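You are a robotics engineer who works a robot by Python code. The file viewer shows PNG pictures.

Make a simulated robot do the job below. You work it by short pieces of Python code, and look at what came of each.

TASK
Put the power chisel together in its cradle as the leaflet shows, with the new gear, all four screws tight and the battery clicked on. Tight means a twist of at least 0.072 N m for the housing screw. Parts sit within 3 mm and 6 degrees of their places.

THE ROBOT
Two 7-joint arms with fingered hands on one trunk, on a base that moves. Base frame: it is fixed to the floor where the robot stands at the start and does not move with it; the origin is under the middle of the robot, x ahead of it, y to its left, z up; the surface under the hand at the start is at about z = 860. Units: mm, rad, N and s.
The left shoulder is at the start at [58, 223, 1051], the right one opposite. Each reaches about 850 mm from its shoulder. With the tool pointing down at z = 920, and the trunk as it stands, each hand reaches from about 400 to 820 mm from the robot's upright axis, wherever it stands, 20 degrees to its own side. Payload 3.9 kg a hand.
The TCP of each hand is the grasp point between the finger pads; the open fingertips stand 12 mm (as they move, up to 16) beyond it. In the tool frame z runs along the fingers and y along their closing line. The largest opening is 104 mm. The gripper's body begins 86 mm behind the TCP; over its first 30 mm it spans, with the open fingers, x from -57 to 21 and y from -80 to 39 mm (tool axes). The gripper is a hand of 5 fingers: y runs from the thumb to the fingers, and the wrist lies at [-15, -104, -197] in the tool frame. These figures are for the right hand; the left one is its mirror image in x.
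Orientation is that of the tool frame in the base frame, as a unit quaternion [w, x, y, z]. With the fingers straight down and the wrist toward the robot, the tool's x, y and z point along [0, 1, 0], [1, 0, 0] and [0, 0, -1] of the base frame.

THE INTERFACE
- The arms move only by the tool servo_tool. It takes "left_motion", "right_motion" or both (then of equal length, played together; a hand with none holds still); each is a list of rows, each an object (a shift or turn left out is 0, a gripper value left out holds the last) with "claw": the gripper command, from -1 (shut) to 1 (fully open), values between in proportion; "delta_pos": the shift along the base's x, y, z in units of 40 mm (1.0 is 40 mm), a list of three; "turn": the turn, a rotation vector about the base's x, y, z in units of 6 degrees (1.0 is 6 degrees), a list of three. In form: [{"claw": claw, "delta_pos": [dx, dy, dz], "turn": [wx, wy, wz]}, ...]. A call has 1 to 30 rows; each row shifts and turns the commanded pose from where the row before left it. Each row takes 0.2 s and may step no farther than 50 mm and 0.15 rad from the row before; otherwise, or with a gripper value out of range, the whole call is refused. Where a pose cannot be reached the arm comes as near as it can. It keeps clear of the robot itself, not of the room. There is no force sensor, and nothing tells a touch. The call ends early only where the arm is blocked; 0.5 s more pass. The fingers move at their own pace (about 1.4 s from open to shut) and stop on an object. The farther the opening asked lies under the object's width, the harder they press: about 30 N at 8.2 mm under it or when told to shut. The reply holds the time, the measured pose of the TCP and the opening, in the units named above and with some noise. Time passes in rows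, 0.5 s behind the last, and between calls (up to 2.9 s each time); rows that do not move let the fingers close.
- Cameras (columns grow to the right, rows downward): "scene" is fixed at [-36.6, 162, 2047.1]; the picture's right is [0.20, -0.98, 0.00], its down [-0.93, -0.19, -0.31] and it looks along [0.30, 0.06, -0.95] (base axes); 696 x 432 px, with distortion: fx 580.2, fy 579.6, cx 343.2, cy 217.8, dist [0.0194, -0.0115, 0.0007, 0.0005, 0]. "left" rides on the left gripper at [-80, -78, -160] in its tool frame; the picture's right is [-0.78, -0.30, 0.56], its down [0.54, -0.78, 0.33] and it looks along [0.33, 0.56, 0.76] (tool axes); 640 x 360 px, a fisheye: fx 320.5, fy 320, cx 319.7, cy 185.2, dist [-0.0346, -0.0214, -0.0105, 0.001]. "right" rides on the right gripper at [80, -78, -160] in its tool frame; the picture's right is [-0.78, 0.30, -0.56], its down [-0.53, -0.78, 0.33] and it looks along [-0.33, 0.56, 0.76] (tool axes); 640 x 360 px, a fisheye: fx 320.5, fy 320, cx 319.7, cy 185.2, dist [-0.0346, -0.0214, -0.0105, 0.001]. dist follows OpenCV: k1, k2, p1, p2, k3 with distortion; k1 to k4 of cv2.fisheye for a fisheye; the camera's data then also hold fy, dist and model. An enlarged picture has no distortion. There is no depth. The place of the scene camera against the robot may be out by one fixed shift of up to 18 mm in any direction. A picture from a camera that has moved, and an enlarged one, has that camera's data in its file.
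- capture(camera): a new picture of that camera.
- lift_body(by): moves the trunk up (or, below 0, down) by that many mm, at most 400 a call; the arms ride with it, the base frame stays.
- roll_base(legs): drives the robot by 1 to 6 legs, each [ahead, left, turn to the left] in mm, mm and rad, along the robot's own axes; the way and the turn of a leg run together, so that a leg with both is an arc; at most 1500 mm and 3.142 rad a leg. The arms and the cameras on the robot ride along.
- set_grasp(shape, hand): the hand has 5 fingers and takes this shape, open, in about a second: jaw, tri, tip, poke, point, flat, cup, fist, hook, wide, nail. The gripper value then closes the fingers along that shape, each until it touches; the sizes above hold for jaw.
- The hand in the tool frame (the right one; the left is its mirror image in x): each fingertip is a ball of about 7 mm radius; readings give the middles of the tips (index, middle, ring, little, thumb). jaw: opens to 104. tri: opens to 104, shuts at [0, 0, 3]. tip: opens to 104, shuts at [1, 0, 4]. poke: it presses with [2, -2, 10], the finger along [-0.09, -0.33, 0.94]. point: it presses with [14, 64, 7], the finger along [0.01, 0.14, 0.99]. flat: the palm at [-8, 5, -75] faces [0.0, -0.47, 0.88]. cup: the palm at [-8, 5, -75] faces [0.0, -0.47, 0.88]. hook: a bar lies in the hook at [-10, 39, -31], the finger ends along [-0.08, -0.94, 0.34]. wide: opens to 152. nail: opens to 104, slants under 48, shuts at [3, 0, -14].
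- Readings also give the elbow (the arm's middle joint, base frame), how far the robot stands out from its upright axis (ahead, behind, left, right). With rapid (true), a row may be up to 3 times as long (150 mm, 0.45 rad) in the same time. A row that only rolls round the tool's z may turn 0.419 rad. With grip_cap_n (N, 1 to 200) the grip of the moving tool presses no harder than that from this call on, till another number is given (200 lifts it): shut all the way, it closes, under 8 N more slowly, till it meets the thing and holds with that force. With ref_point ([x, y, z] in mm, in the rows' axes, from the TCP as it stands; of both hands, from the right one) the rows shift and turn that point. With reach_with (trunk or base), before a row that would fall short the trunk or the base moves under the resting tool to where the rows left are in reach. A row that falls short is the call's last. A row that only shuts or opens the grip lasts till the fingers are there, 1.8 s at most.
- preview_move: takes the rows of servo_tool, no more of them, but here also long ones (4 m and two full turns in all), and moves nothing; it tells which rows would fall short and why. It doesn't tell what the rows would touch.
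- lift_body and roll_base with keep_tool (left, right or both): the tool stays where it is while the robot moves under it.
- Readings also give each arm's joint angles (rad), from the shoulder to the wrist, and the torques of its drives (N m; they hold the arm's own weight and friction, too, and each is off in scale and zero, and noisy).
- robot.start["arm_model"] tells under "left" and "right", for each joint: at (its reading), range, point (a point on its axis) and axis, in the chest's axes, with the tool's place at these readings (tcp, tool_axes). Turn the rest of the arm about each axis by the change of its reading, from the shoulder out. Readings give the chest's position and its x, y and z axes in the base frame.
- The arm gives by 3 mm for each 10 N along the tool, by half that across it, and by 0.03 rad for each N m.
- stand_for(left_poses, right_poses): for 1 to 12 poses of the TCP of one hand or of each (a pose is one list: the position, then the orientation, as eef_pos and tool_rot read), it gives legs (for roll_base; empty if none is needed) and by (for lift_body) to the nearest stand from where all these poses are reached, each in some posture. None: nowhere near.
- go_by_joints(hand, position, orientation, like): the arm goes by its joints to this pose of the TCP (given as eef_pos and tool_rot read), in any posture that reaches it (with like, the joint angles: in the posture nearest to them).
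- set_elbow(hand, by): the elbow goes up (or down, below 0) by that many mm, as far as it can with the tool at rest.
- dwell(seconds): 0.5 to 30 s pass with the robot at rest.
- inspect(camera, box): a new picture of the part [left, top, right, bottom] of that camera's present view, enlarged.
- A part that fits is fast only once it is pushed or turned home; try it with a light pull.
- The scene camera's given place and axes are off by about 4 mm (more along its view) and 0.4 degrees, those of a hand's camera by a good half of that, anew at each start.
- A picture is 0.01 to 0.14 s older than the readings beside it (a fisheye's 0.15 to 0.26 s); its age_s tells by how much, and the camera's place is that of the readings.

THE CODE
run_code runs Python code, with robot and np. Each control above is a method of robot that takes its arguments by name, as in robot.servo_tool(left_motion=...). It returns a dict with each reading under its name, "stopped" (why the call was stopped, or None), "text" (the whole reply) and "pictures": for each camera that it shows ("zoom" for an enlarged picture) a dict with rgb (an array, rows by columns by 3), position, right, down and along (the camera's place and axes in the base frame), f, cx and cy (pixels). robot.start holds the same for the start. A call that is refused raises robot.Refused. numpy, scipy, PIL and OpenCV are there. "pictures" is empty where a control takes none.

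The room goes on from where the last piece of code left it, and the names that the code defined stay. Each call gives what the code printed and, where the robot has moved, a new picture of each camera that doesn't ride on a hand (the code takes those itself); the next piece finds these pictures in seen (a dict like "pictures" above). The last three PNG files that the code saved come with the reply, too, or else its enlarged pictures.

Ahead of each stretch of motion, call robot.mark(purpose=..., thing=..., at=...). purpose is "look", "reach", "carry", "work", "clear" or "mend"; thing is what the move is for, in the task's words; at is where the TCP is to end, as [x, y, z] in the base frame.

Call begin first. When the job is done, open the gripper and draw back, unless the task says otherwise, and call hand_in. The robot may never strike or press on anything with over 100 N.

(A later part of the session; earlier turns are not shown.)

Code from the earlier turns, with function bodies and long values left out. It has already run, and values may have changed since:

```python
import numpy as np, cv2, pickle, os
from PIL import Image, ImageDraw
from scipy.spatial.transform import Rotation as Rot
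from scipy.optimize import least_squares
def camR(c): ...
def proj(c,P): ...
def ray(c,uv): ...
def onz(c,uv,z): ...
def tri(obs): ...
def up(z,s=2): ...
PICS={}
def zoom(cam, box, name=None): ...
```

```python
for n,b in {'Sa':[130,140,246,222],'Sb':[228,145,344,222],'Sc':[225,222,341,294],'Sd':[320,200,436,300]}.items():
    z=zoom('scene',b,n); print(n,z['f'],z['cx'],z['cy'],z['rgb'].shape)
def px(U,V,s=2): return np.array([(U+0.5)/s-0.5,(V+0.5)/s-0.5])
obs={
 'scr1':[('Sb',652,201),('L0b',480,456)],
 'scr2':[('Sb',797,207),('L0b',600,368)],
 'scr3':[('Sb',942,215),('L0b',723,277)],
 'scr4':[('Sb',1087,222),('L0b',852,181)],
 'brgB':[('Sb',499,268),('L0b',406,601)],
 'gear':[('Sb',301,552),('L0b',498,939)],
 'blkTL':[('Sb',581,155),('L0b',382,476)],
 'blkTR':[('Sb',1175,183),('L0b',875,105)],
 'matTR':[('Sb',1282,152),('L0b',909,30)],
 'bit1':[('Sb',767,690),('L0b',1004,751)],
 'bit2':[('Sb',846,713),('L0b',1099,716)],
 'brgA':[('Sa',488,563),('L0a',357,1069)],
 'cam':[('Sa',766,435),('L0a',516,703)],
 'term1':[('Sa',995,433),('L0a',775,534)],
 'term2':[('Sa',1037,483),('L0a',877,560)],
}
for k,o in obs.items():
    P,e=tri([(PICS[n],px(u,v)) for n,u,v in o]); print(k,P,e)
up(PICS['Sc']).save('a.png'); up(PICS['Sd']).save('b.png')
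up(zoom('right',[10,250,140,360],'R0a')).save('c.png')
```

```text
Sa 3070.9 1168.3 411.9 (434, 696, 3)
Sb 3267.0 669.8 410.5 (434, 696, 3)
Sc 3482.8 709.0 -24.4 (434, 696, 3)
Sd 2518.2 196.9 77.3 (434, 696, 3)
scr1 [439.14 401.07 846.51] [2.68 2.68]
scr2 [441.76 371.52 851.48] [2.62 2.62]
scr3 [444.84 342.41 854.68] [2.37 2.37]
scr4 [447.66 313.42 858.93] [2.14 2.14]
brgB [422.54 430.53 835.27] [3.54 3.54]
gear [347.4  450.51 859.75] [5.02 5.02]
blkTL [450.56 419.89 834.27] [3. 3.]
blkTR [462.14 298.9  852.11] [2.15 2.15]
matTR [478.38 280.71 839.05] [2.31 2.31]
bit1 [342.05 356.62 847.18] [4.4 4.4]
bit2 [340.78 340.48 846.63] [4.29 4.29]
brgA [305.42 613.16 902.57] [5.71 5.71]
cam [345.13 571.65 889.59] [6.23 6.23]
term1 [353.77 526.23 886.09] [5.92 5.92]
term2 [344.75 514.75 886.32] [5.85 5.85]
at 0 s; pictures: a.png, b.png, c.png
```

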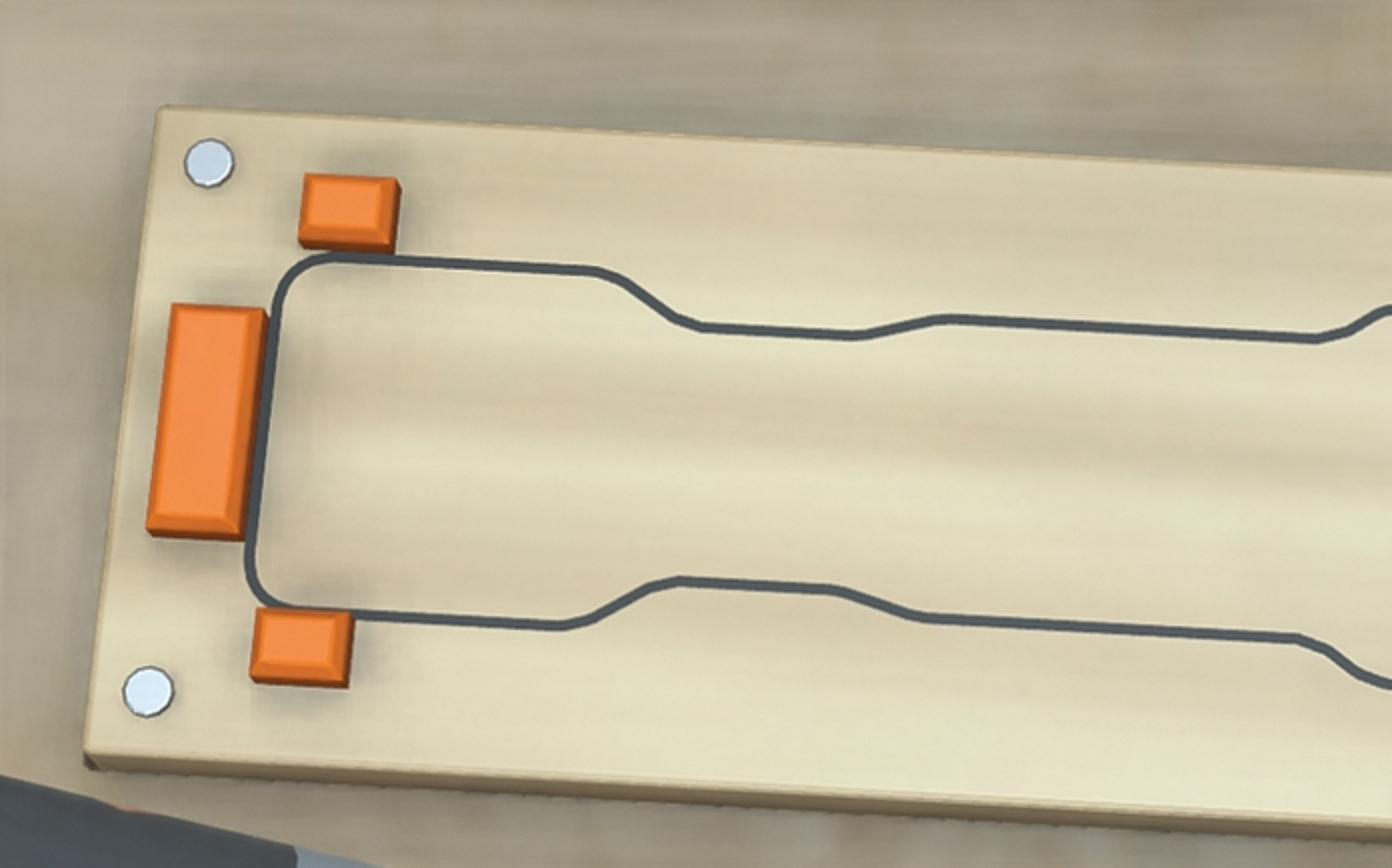

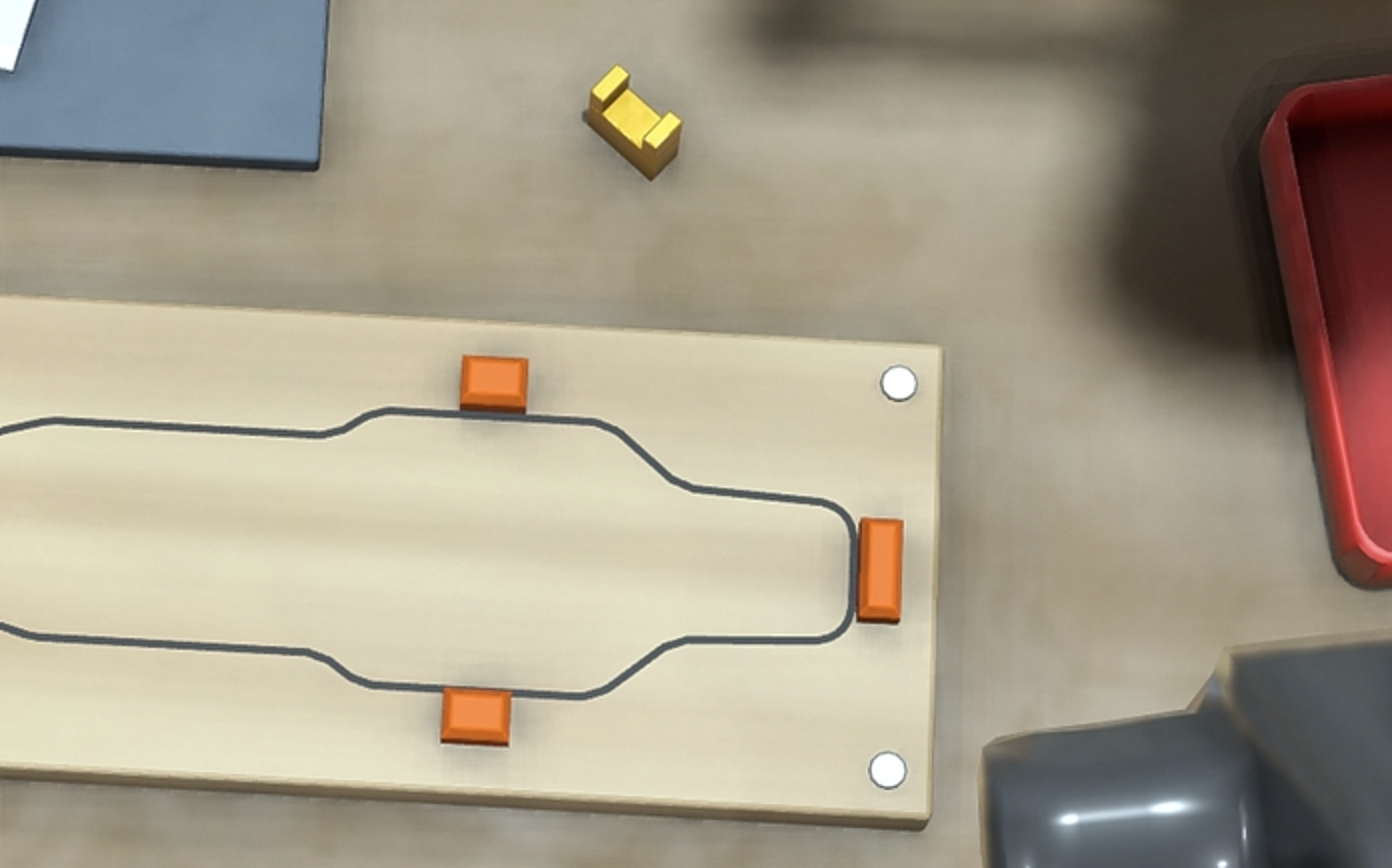

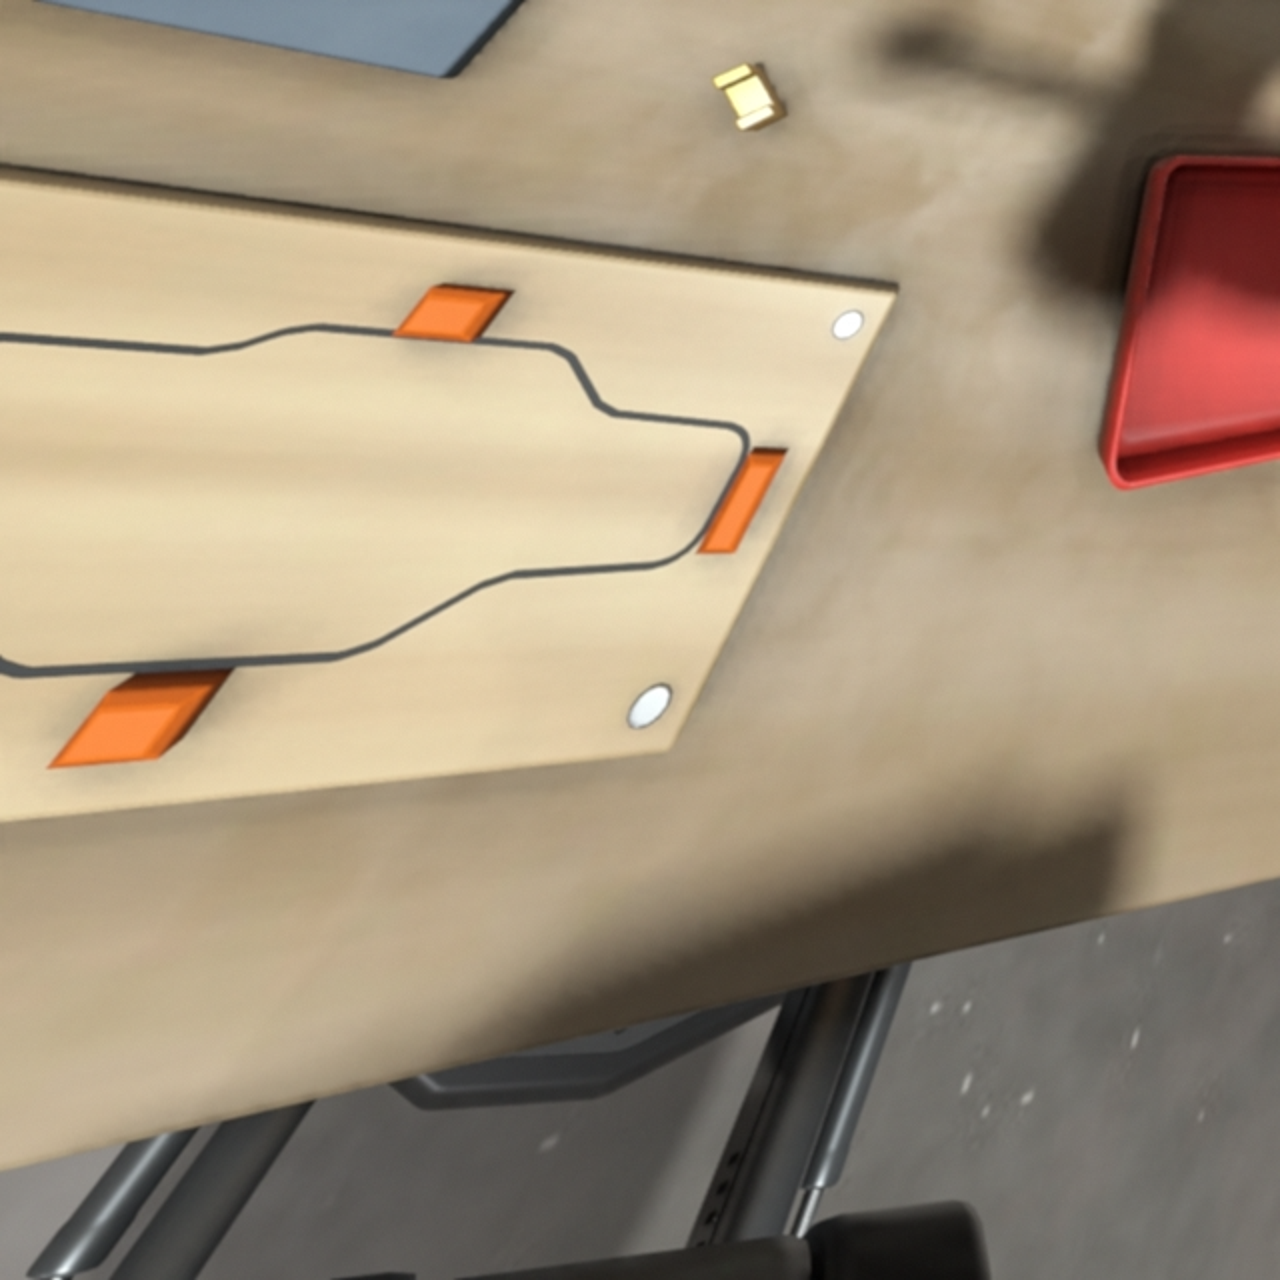

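```python
up(zoom('right',[2,100,80,260],'R0b')).save('a.png')
up(zoom('left',[560,130,636,260],'L0h')).save('b.png')
up(zoom('right',[340,180,400,240],'R0c')).save('c.png')
```

```text
at 0 s; pictures: a.png, b.png, c.png
```

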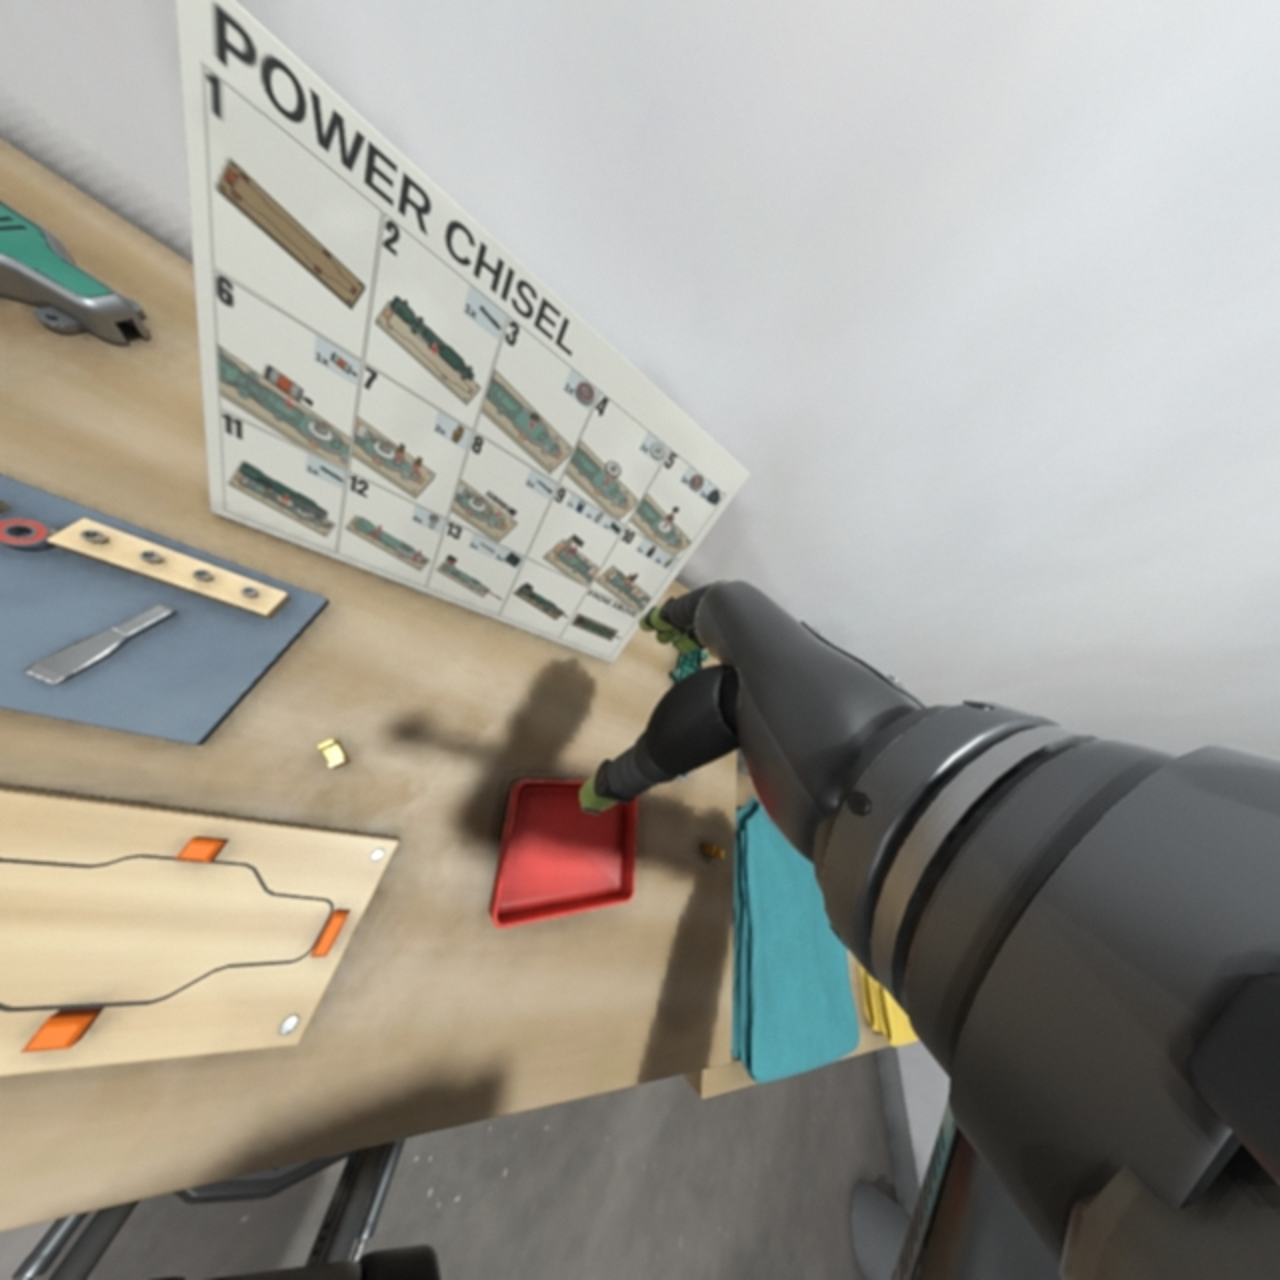

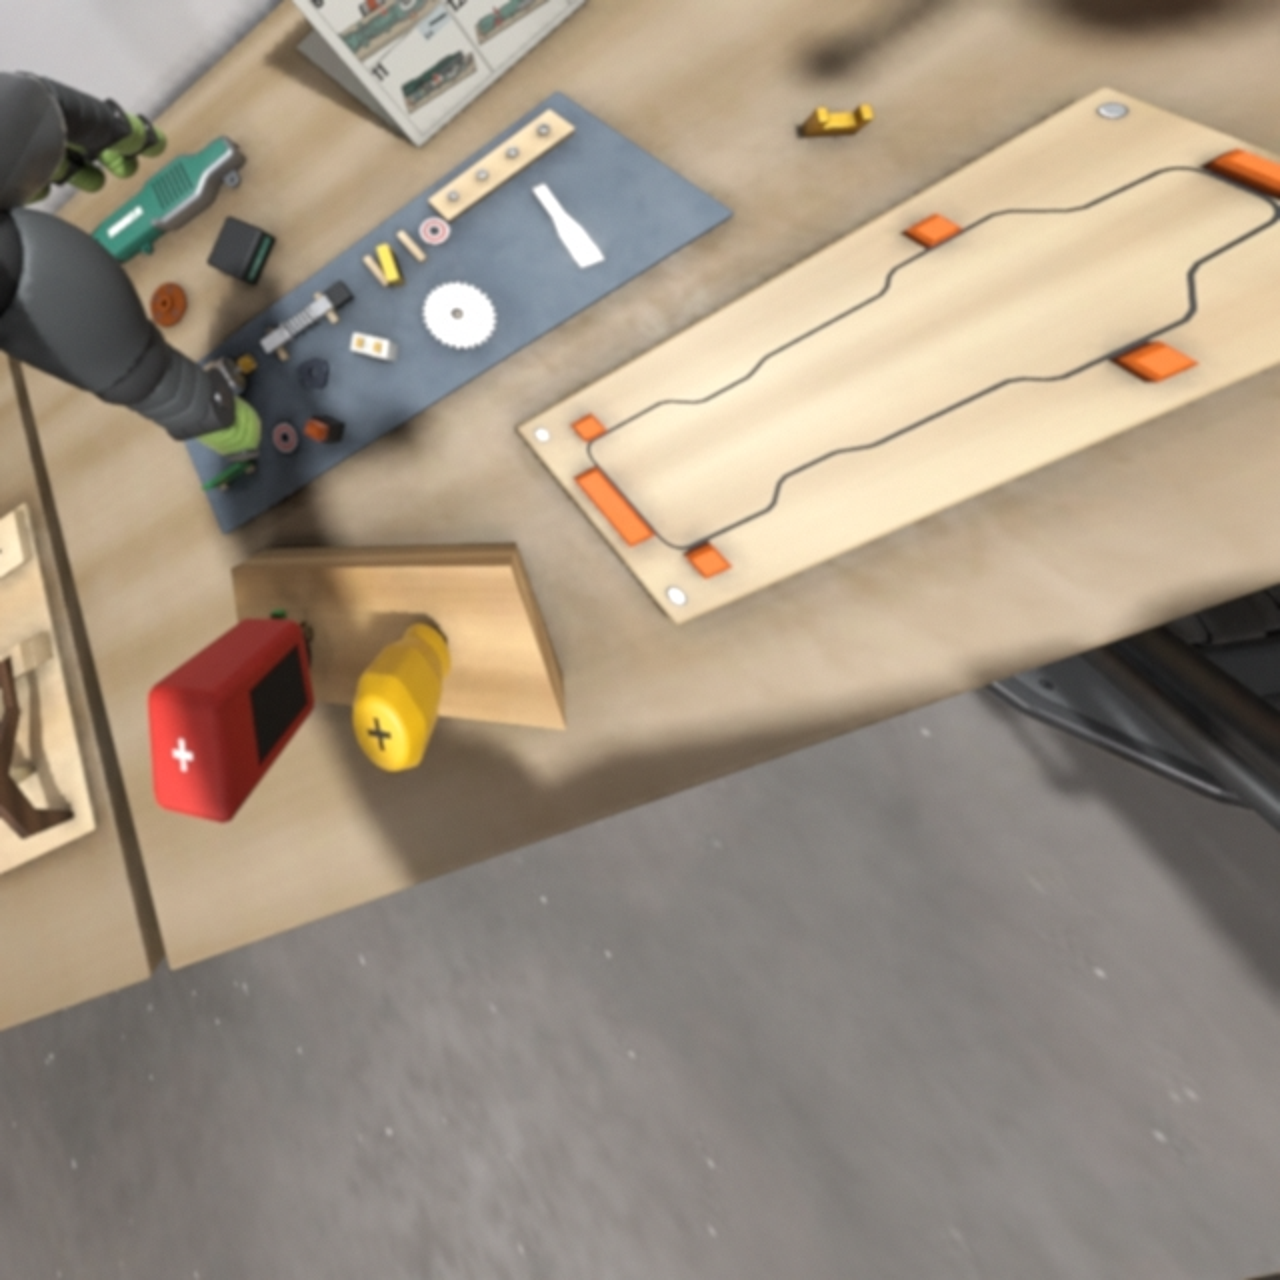

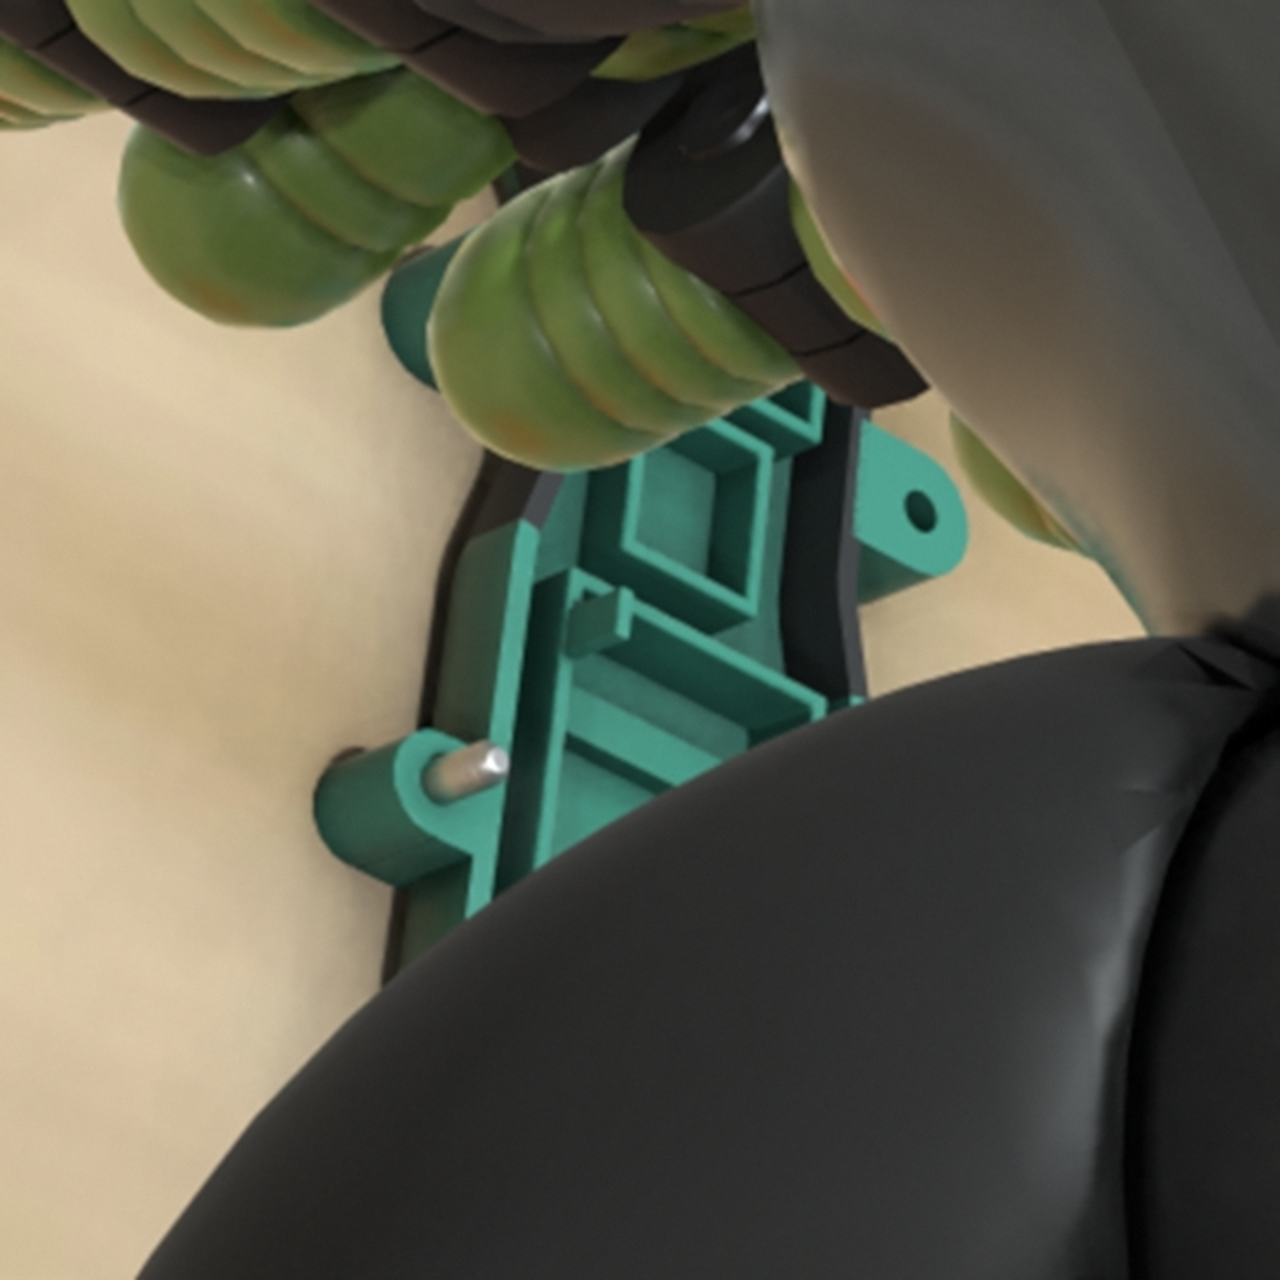

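```python
lib2 = r'''
CAL={k:np.zeros(6) for k in('scene','left','right')}   # rotvec (cam frame), shift (cam frame)
def cor(c,p=None):
    if p is None: p=CAL[c['cam']]
    R=camR(c); R2=R@Rot.from_rotvec(p[:3]).as_matrix()
    d=dict(c); d['position']=c['position']+R@p[3:6]; d['right'],d['down'],d['along']=R2[:,0],R2[:,1],R2[:,2]
    return d
def cap(cam,name=None):
    z=robot.capture(camera=cam)['pictures'][cam]; z['cam']=cam
    if name: PICS[name]=z
    return z
def zoom(cam, box, name=None):
    r=robot.inspect(camera=cam, box=[int(round(b)) for b in box])
    z=r['pictures']['zoom']; z['cam']=cam
    if name: PICS[name]=z
    return z
def look(cam,P,rad,name=None,base=None):
    """enlarged picture round the point(s) P, radius rad mm"""
    c=cor(base if base is not None else cap(cam)); P=np.atleast_2d(np.asarray(P,float))
    Q=np.concatenate([P+rad*s*c[a] for a in('right','down') for s in(-1,1)])
    uv=proj(c,Q); H,W=c['rgb'].shape[:2]
    lo=uv.min(0); hi=uv.max(0)
    lo=np.clip(np.floor(lo),0,[W-8,H-8]); hi=np.clip(np.ceil(hi),lo+8,[W,H])
    return zoom(cam,[lo[0],lo[1],hi[0],hi[1]],name)
def px(U,V,s=2): return np.array([(U+0.5)/s-0.5,(V+0.5)/s-0.5])
def Rz(a): 
    c,s=np.cos(a),np.sin(a); return np.array([[c,-s,0],[s,c,0],[0,0,1.]])
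def ortho(c,C,half,res,ang=0.,z=None):
    """top-down picture about C; right = heading ang-90deg, up = heading ang. returns rgb and function pix->world"""
    hx,hy=(half,half) if np.isscalar(half) else half
    nx,ny=int(2*hx/res),int(2*hy/res)
    a=(np.arange(nx)-(nx-1)/2)*res; b=-(np.arange(ny)-(ny-1)/2)*res
    eu=np.array([np.sin(ang),-np.cos(ang),0]); ev=np.array([np.cos(ang),np.sin(ang),0])
    C=np.asarray(C,float)
    P=C+a[None,:,None]*eu+b[:,None,None]*ev
    uv=proj(c,P).astype(np.float32)
    im=cv2.remap(c['rgb'],uv[...,0],uv[...,1],cv2.INTER_CUBIC)
    f=lambda U,V: C+(U-(nx-1)/2)*res*eu-(V-(ny-1)/2)*res*ev
    return im,f
def disc(c,P,r,sign=1,ch=None,w=1.2,it=3):
    """centre of a level circle of radius about r at P's height by radial edges; sign=1: brighter inside"""
    P=np.array(P,float); g=c['rgb'].astype(np.float32); g=g.mean(2) if ch is None else (g@np.array(ch,np.float32))
    g=cv2.GaussianBlur(g,(0,0),1.0)
    th=np.linspace(0,2*np.pi,72,endpoint=False); e=np.stack([np.cos(th),np.sin(th),0*th],1)
    for k in range(it):
        rr=r+np.linspace(-w,w,81); Q=P+e[:,None,:]*rr[None,:,None]
        uv=proj(c,Q).astype(np.float32); v=cv2.remap(g,uv[...,0],uv[...,1],cv2.INTER_CUBIC)
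        d=-sign*np.gradient(cv2.GaussianBlur(v,(7,1),0),axis=1); j=d.argmax(1); s=d.max(1); ro=rr[j]
        A=np.c_[e[:,:2],np.ones(len(e))]; wt=np.clip(s/np.median(s),0,1)
        for i in range(8):
            x=np.linalg.lstsq(A*wt[:,None],ro*wt,rcond=None)[0]; res=ro-A@x
            wt=np.clip(s/np.median(s),0,1)/np.sqrt(1+(res/0.08)**2)**1.5
        P[:2]+=x[:2]; r=x[2]; w=max(w*0.7,0.6)
    return P,r,np.median(np.abs(res))
'''
open('lib.py','a').write(lib2); exec(lib2)
obs.update({
 'boltBL':[('Sc',209,162),('L0e',1137,187),('L0f',955,451)],
 'boltFL':[('Sc',148,692),('L0f',1214,761)],
 'boltBR':[('Sd',898,383),('R0a',847,324),('L0h',1112,111)],
 'boltFR':[('Sd',887,770),('R0a',649,706)],
 'matBR':[('Sd',319,162),('L0g',1165,211),('R0a',447,74)],
 'g1a':[('Sd',609,84),('R0a',733,75),('L0h',823,112)],
 'g1b':[('Sd',662,130),('R0a',756,120),('L0h',866,111)],
 'drvY':[('S0e',826,486),('L0f',642,1026)],
})
obs['scr1'].append(('R0b',96,537)); obs['scr2'].append(('R0b',153,556)); obs['scr3'].append(('R0b',204,575)); obs['scr4'].append(('R0b',251,592))
obs['matTR'].append(('R0b',328,600)); obs['blkTR'].append(('R0b',288,595)); obs['brgB'].append(('R0b',21,531))
OBS={k:[(n,px(u,v)) for n,u,v in o] for k,o in obs.items()}
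def bundle(OBS,zprior={},same=[],verbose=True):
    names=list(OBS); P0=np.array([tri([(cor(PICS[n]),uv) for n,uv in OBS[k]])[0] for k in names])
    cams=['scene','left','right']
    sig={'scene':np.r_[[.006]*3,12,12,12],'left':np.r_[[.004]*3,2,2,2.5],'right':np.r_[[.004]*3,2,2,2.5]}
    def f(x):
        cal={c:x[6*i:6*i+6] for i,c in enumerate(cams)}; P=x[18:].reshape(-1,3); r=[cal[c]/sig[c] for c in cams]
        cc={}
        for k,p in zip(names,P):
            for n,uv in OBS[k]:
                if n not in cc: cc[n]=cor(PICS[n],cal[PICS[n]['cam']])
                r.append((proj(cc[n],p)-uv)/0.8)
            if k in zprior: r.append([(p[2]-zprior[k][0])/zprior[k][1]])
        for g in same:
            z=np.array([P[names.index(k),2] for k in g]); r.append((z-z.mean())/0.1)
        return np.concatenate(r)
    x0=np.r_[np.concatenate([CAL[c] for c in cams]),P0.ravel()]
    s=least_squares(f,x0,loss='soft_l1',x_scale='jac')
    for i,c in enumerate(cams): CAL[c]=s.x[6*i:6*i+6]; print(c,np.degrees(CAL[c][:3]),CAL[c][3:])
    out=dict(zip(names,s.x[18:].reshape(-1,3)))
    if verbose:
        for k in names: print(k,out[k],[np.round(np.linalg.norm(proj(cor(PICS[n]),out[k])-uv),1) for n,uv in OBS[k]])
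    return out
PT=bundle(OBS,same=[['boltBL','boltFL','boltBR','boltFR'],['scr1','scr2','scr3','scr4'],['brgA','brgB'],['matTR','matBR'],['term1','term2'],['blkTL','blkTR'],['g1a','g1b'],['bit1','bit2']])
```

```text
scene [-0.36 -0.19  0.28] [-8.22 -4.5   0.94]
left [0.01 0.16 0.04] [ 0.65  0.9  -0.67]
right [ 0.24  0.   -0.  ] [ 0.49 -0.92  0.53]
scr1 [419.52 402.9  889.59] [np.float64(0.3), np.float64(0.2), np.float64(0.5)]
scr2 [423.65 375.33 889.59] [np.float64(0.2), np.float64(0.2), np.float64(0.3)]
scr3 [427.61 347.81 889.59] [np.float64(0.2), np.float64(0.2), np.float64(0.1)]
scr4 [431.7  320.07 889.6 ] [np.float64(0.6), np.float64(0.7), np.float64(0.1)]
brgB [403.6  430.43 880.32] [np.float64(0.2), np.float64(0.2), np.float64(0.2)]
gear [336.63 451.19 890.22] [np.float64(0.2), np.float64(0.2)]
blkTL [428.42 420.01 883.05] [np.float64(0.6), np.float64(0.8)]
blkTR [445.46 306.15 883.05] [np.float64(0.1), np.float64(0.1), np.float64(0.6)]
matTR [461.33 288.56 869.22] [np.float64(0.9), np.float64(0.5), np.float64(0.9)]
bit1 [332.25 361.57 873.55] [np.float64(0.4), np.float64(0.3)]
bit2 [330.93 346.11 873.54] [np.float64(0.4), np.float64(0.3)]
brgA [306.67 627.22 880.31] [np.float64(0.1), np.float64(0.1)]
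cam [343.61 578.79 882.83] [np.float64(0.1), np.float64(0.1)]
term1 [344.86 525.36 908.08] [np.float64(0.1), np.float64(0.1)]
term2 [336.16 514.33 908.08] [np.float64(0.1), np.float64(0.1)]
boltBL [246.52 448.22 881.22] [np.float64(0.3), np.float64(0.2), np.float64(0.4)]
boltFL [153.81 435.02 881.21] [np.float64(0.1), np.float64(0.2)]
boltBR [293.55 119.99 881.21] [np.float64(0.3), np.float64(0.1), np.float64(0.3)]
boltFR [200.75 106.54 881.22] [np.float64(0.1), np.float64(0.2)]
matBR [324.3  268.41 869.21] [np.float64(1.0), np.float64(0.6), np.float64(0.6)]
g1a [351.77 201.44 888.47] [np.float64(0.5), np.float64(0.4), np.float64(1.5)]
g1b [342.47 186.68 888.47] [np.float64(0.2), np.float64(1.4), np.float64(0.7)]
drvY [ 175.58  563.22 1057.04] [np.float64(0.0), np.float64(0.0)]
at 0 s; pictures: none, as the robot has not moved
```

```python
lib3 = r'''
from PIL import ImageFont
try: FONT=ImageFont.truetype('DejaVuSans.ttf',14)
except Exception:
    try: FONT=ImageFont.load_default(14)
    except Exception: FONT=ImageFont.load_default()
class Frame:
    """u along the chisel toward its nose, v away from the robot, z as in the base frame"""
    def __init__(s,o,ang): s.o=np.array([o[0],o[1],0.]); s.ang=ang; s.R=Rz(ang-np.pi/2)
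    def w(s,p): return np.asarray(p,float)@s.R.T+s.o
    def l(s,P): return (np.asarray(P,float)-s.o)@s.R
def omap(c,F,ur,vr,z,res=0.1,grid=10,gain=1.0,gamma=1.0):
    u0,u1=ur; v0,v1=vr
    im,f=ortho(c,F.w([(u0+u1)/2,(v0+v1)/2,z]),((u1-u0)/2,(v1-v0)/2),res,F.ang)
    if gain!=1 or gamma!=1: im=(np.clip(im/255.*gain,0,1)**gamma*255).astype(np.uint8)
    I=Image.fromarray(im); d=ImageDraw.Draw(I,'RGBA')
    if grid:
        for u in np.arange(np.ceil(u0/grid)*grid,u1,grid):
            x=(u-u0)/res-.5; d.line([x,0,x,I.height],fill=(255,0,255,70)); d.text((x+2,0),'%g'%u,fill=(255,255,0,255),font=FONT,stroke_width=1,stroke_fill=(0,0,0,255))
        for v in np.arange(np.ceil(v0/grid)*grid,v1,grid):
            y=(v1-v)/res-.5; d.line([0,y,I.width,y],fill=(255,0,255,70)); d.text((0,y),'%g'%v,fill=(255,255,0,255),font=FONT,stroke_width=1,stroke_fill=(0,0,0,255))
    return I
def stack(ims,axis=0):
    if axis==0:
        O=Image.new('RGB',(max(i.width for i in ims),sum(i.height for i in ims))); y=0
        for i in ims: O.paste(i,(0,y)); y+=i.height
    else:
        O=Image.new('RGB',(sum(i.width for i in ims),max(i.height for i in ims))); x=0
        for i in ims: O.paste(i,(x,0)); x+=i.width
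    return O
'''
open('lib.py','a').write(lib3); exec(lib3)
B=np.array([PT[k] for k in['boltBL','boltFL','boltBR','boltFR']]); d=(B[2]+B[3]-B[0]-B[1])
CF=Frame(B.mean(0),np.arctan2(d[1],d[0])+np.pi/2); print(CF.o,np.degrees(CF.ang))
for k,p in PT.items(): print(k,CF.l(p))
zs=look('scene',CF.w([0,0,880]),120,'Scr')
zs=zoom('scene',[225,215,415,315],'Scr')
omap(cor(zs),CF,(-185,185),(-65,65),880.5,res=0.25).save('a.png')
zs=zoom('scene',[490,55,610,205],'Sls')
omap(cor(zs),CF,(300,480),(250,640),877,res=0.3).save('b.png')
zs=zoom('scene',[130,140,345,222],'Smat')
omap(cor(zs),CF,(-400,10),(80,250),875,res=0.28).save('c.png')
```

```text
[223.66 277.44   0.  ] 8.14316165620462
scr1 [-96.45 211.66 889.59]
scr2 [-68.58 211.84 889.59]
scr3 [-40.77 211.87 889.59]
scr4 [-12.72 211.99 889.6 ]
brgB [-125.96  199.8   880.32]
gear [-156.    136.45  890.22]
blkTL [-112.12  222.89  883.05]
blkTR [  3.   223.63 883.05]
matTR [ 22.66 236.85 869.22]
bit1 [-67.89 119.42 873.55]
bit2 [-52.78 115.92 873.54]
brgA [-334.5   131.72  880.31]
cam [-281.32  161.43  882.83]
term1 [-228.24  155.1   908.08]
term2 [-218.56  144.93  908.08]
boltBL [-165.81   46.82  881.22]
boltFL [-165.88  -46.82  881.21]
boltBR [165.76  46.88 881.21]
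boltFR [165.94 -46.88 881.22]
matBR [ 23.2   98.35 869.21]
g1a [ 93.38 116.05 888.47]
g1b [106.67 104.76 888.47]
drvY [-289.71   -7.11 1057.04]
at 0 s; pictures: a.png, b.png, c.png
```

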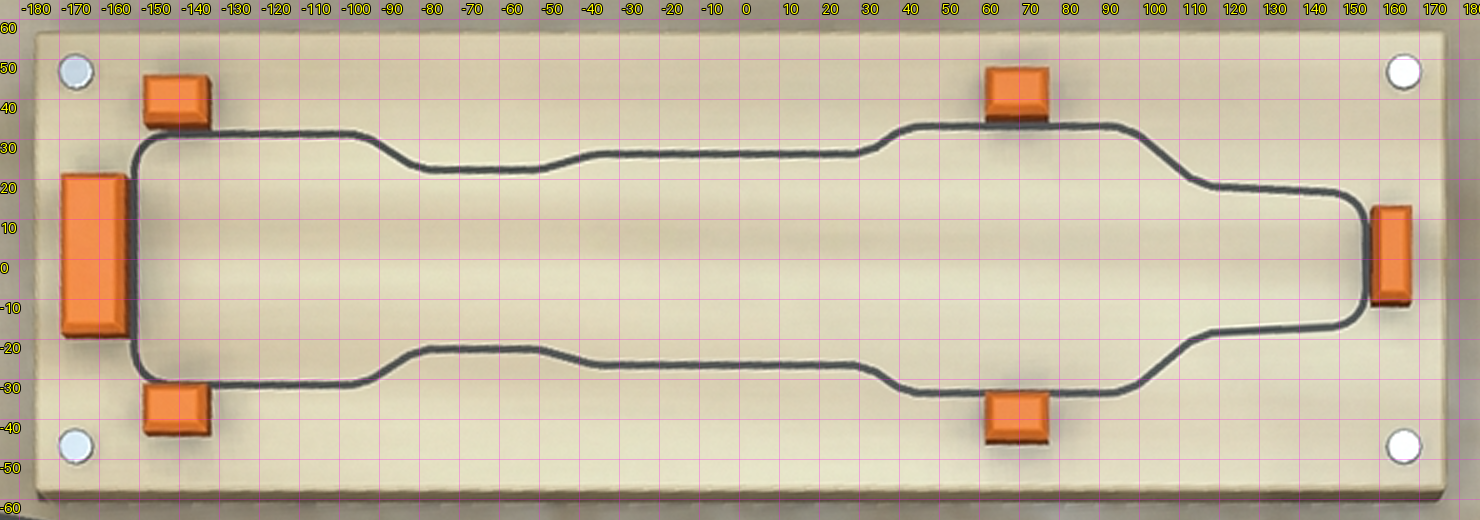

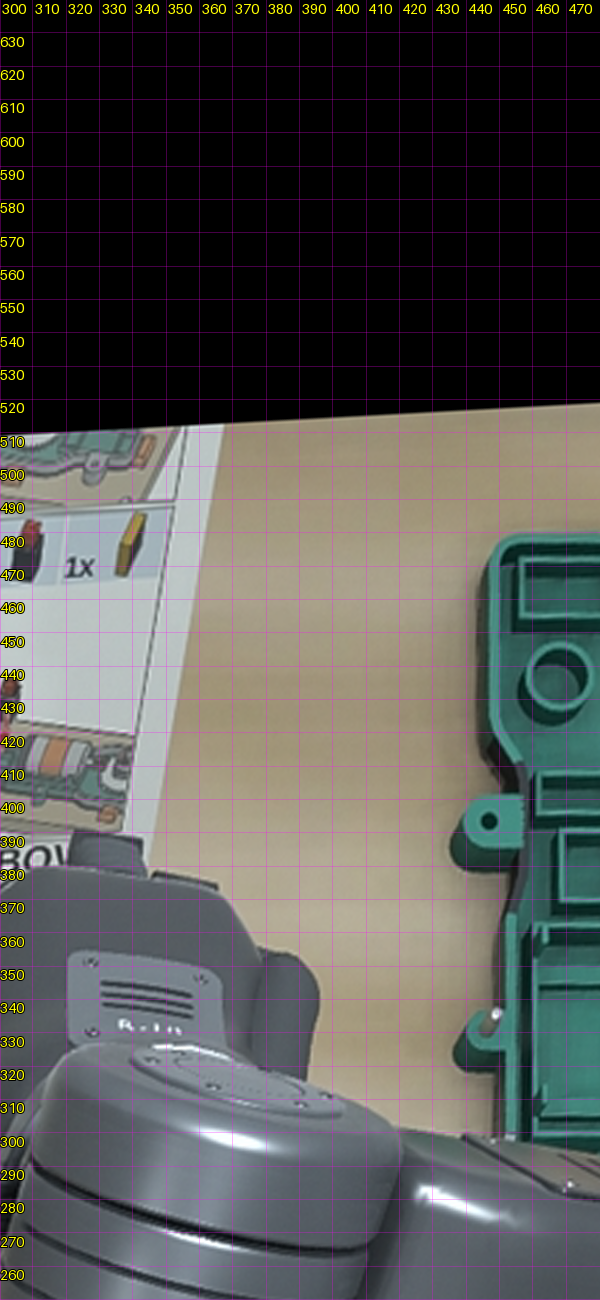

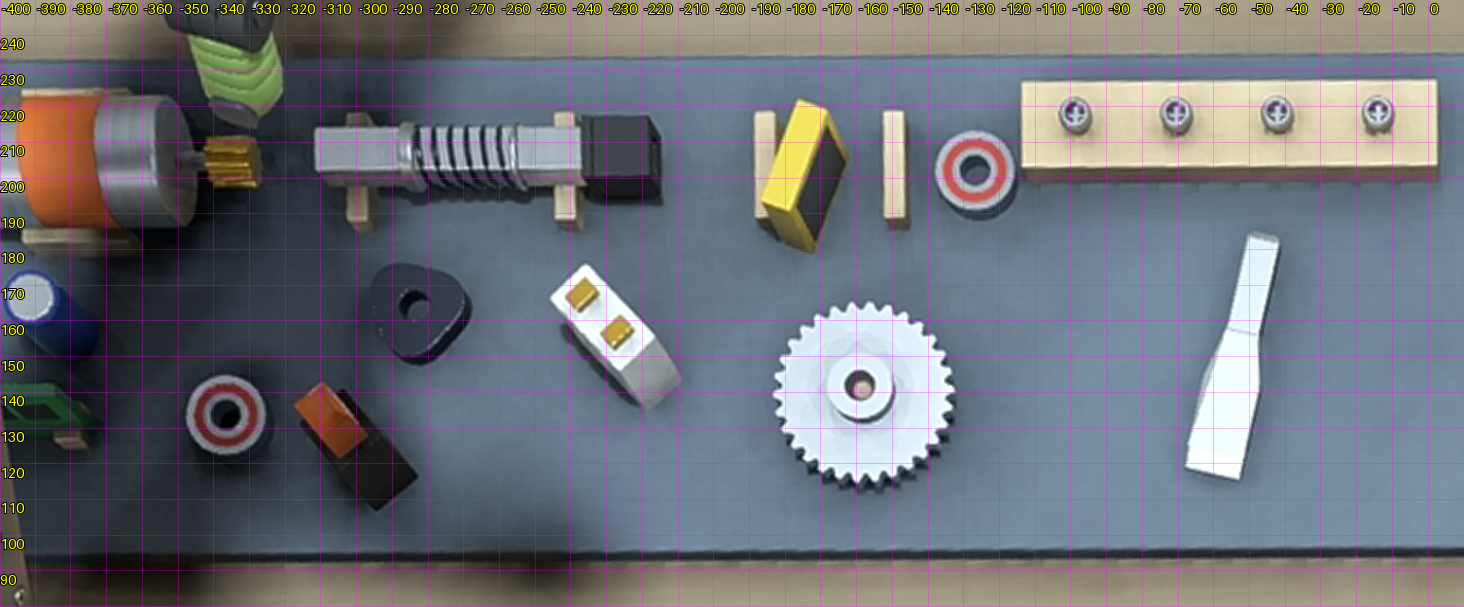

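```python
omap(cor(PICS['Sls']),CF,(410,560),(150,490),879,res=0.28).save('a.png')
zs=zoom('scene',[90,45,250,145],'Sus')
omap(cor(zs),CF,(-530,-180),(250,480),900,res=0.25).save('b.png')
zs=zoom('scene',[560,215,620,255],'Sg2')
omap(cor(zs),CF,(540,610),(70,130),888,res=0.1).save('c.png')
lib4=r'''
AM=robot.start['arm_model']
R0=np.array([[0,1,0],[1,0,0],[0,0,-1.]])
def quat(R): 
    q=Rot.from_matrix(R).as_quat(); return [float(q[3]),float(q[0]),float(q[1]),float(q[2])]
def qR(q): return Rot.from_quat([q[1],q[2],q[3],q[0]]).as_matrix()
def down(yaw_deg): return Rz(np.radians(yaw_deg))@R0
_A={}
for h in('left','right'):
    m=AM[h]; ax=np.array(m['axis']); ax/=np.linalg.norm(ax,axis=1,keepdims=True)
    T=np.array(m['tool_axes']).T; u,s,vt=np.linalg.svd(T)
    _A[h]=(np.array(m['at']),np.array(m['point']),ax,np.array(m['tcp']),u@vt,np.array(m['range']))
def rod(a,t):
    K=np.array([[0,-a[2],a[1]],[a[2],0,-a[0]],[-a[1],a[0],0]]); return np.eye(3)+np.sin(t)*K+(1-np.cos(t))*K@K
def fk(h,q,full=False):
    at,pt,ax,tcp,T,rg=_A[h]; R=np.eye(3); t=np.zeros(3); Ps=[];As=[]
    for i in range(7):
        Ps.append(R@pt[i]+t); As.append(R@ax[i])
        Ri=rod(ax[i],q[i]-at[i]); t=R@(pt[i]-Ri@pt[i])+t; R=R@Ri
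    p=R@tcp+t
    if full: return p,R@T,np.array(Ps),np.array(As)
    return p,R@T
def jac(h,q):
    p,R,Ps,As=fk(h,q,True); return p,R,np.r_[np.cross(As,p-Ps).T,As.T],Ps
def ik(h,p,R,q0,it=150,center=0.3):
    """p,R in chest axes"""
    rg=_A[h][5]; q=np.array(q0,float); mid=rg.mean(1); half=(rg[:,1]-rg[:,0])/2
    for i in range(it):
        pc,Rc,J,_=jac(h,q); e=np.r_[(p-pc)/300,Rot.from_matrix(R@Rc.T).as_rotvec()]; J=J.copy(); J[:3]/=300
        Ji=J.T@np.linalg.inv(J@J.T+1e-4*np.eye(6)); dq=Ji@e
        if i<it-25:
            s=(q-mid)/half; dq+=(np.eye(7)-Ji@J)@(-center*s**5)
        elif np.linalg.norm(e)<1e-5: break
        n=np.abs(dq).max(); q=np.clip(q+dq*min(1,0.3/max(n,1e-9)),rg[:,0],rg[:,1])
    pc,Rc=fk(h,q); err=np.linalg.norm(p-pc)+300*np.linalg.norm(Rot.from_matrix(R@Rc.T).as_rotvec())
    return q,err,np.minimum(q-rg[:,0],rg[:,1]-q).min()
'''
open('lib.py','a').write(lib4); exec(lib4)
st=robot.start
for h in('left','right'):
    p,R,Ps,As=fk(h,st[h+'_joint angles'],True); C=np.array(st['chest axes']).T
    print(h,C@p+st['chest position'],st[h+'_eef_pos']); print(Ps@C.T+st['chest position'])
```

```text
left [ 342.06  508.8  1192.32] [343.4, 511.6, 1189.8]
[[  57.6   152.79 1051.01]
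 [  57.62  222.29 1050.94]
 [  53.37  317.36 1075.2 ]
 [  55.79  535.99 1147.24]
 [ 112.83  545.37 1227.48]
 [ 237.51  523.74 1389.49]
 [ 270.65  523.79 1345.64]]
right [ 432.59   45.57 1089.37] [434.0, 48.3, 1088.2]
[[  57.57 -154.32 1050.94]
 [  57.65 -223.82 1051.  ]
 [ 146.94 -238.48 1089.29]
 [ 355.22 -254.16 1185.95]
 [ 358.84 -163.15 1224.22]
 [ 328.39   30.39 1286.75]
 [ 361.46   30.38 1242.76]]
at 0 s; pictures: a.png, b.png, c.png
```

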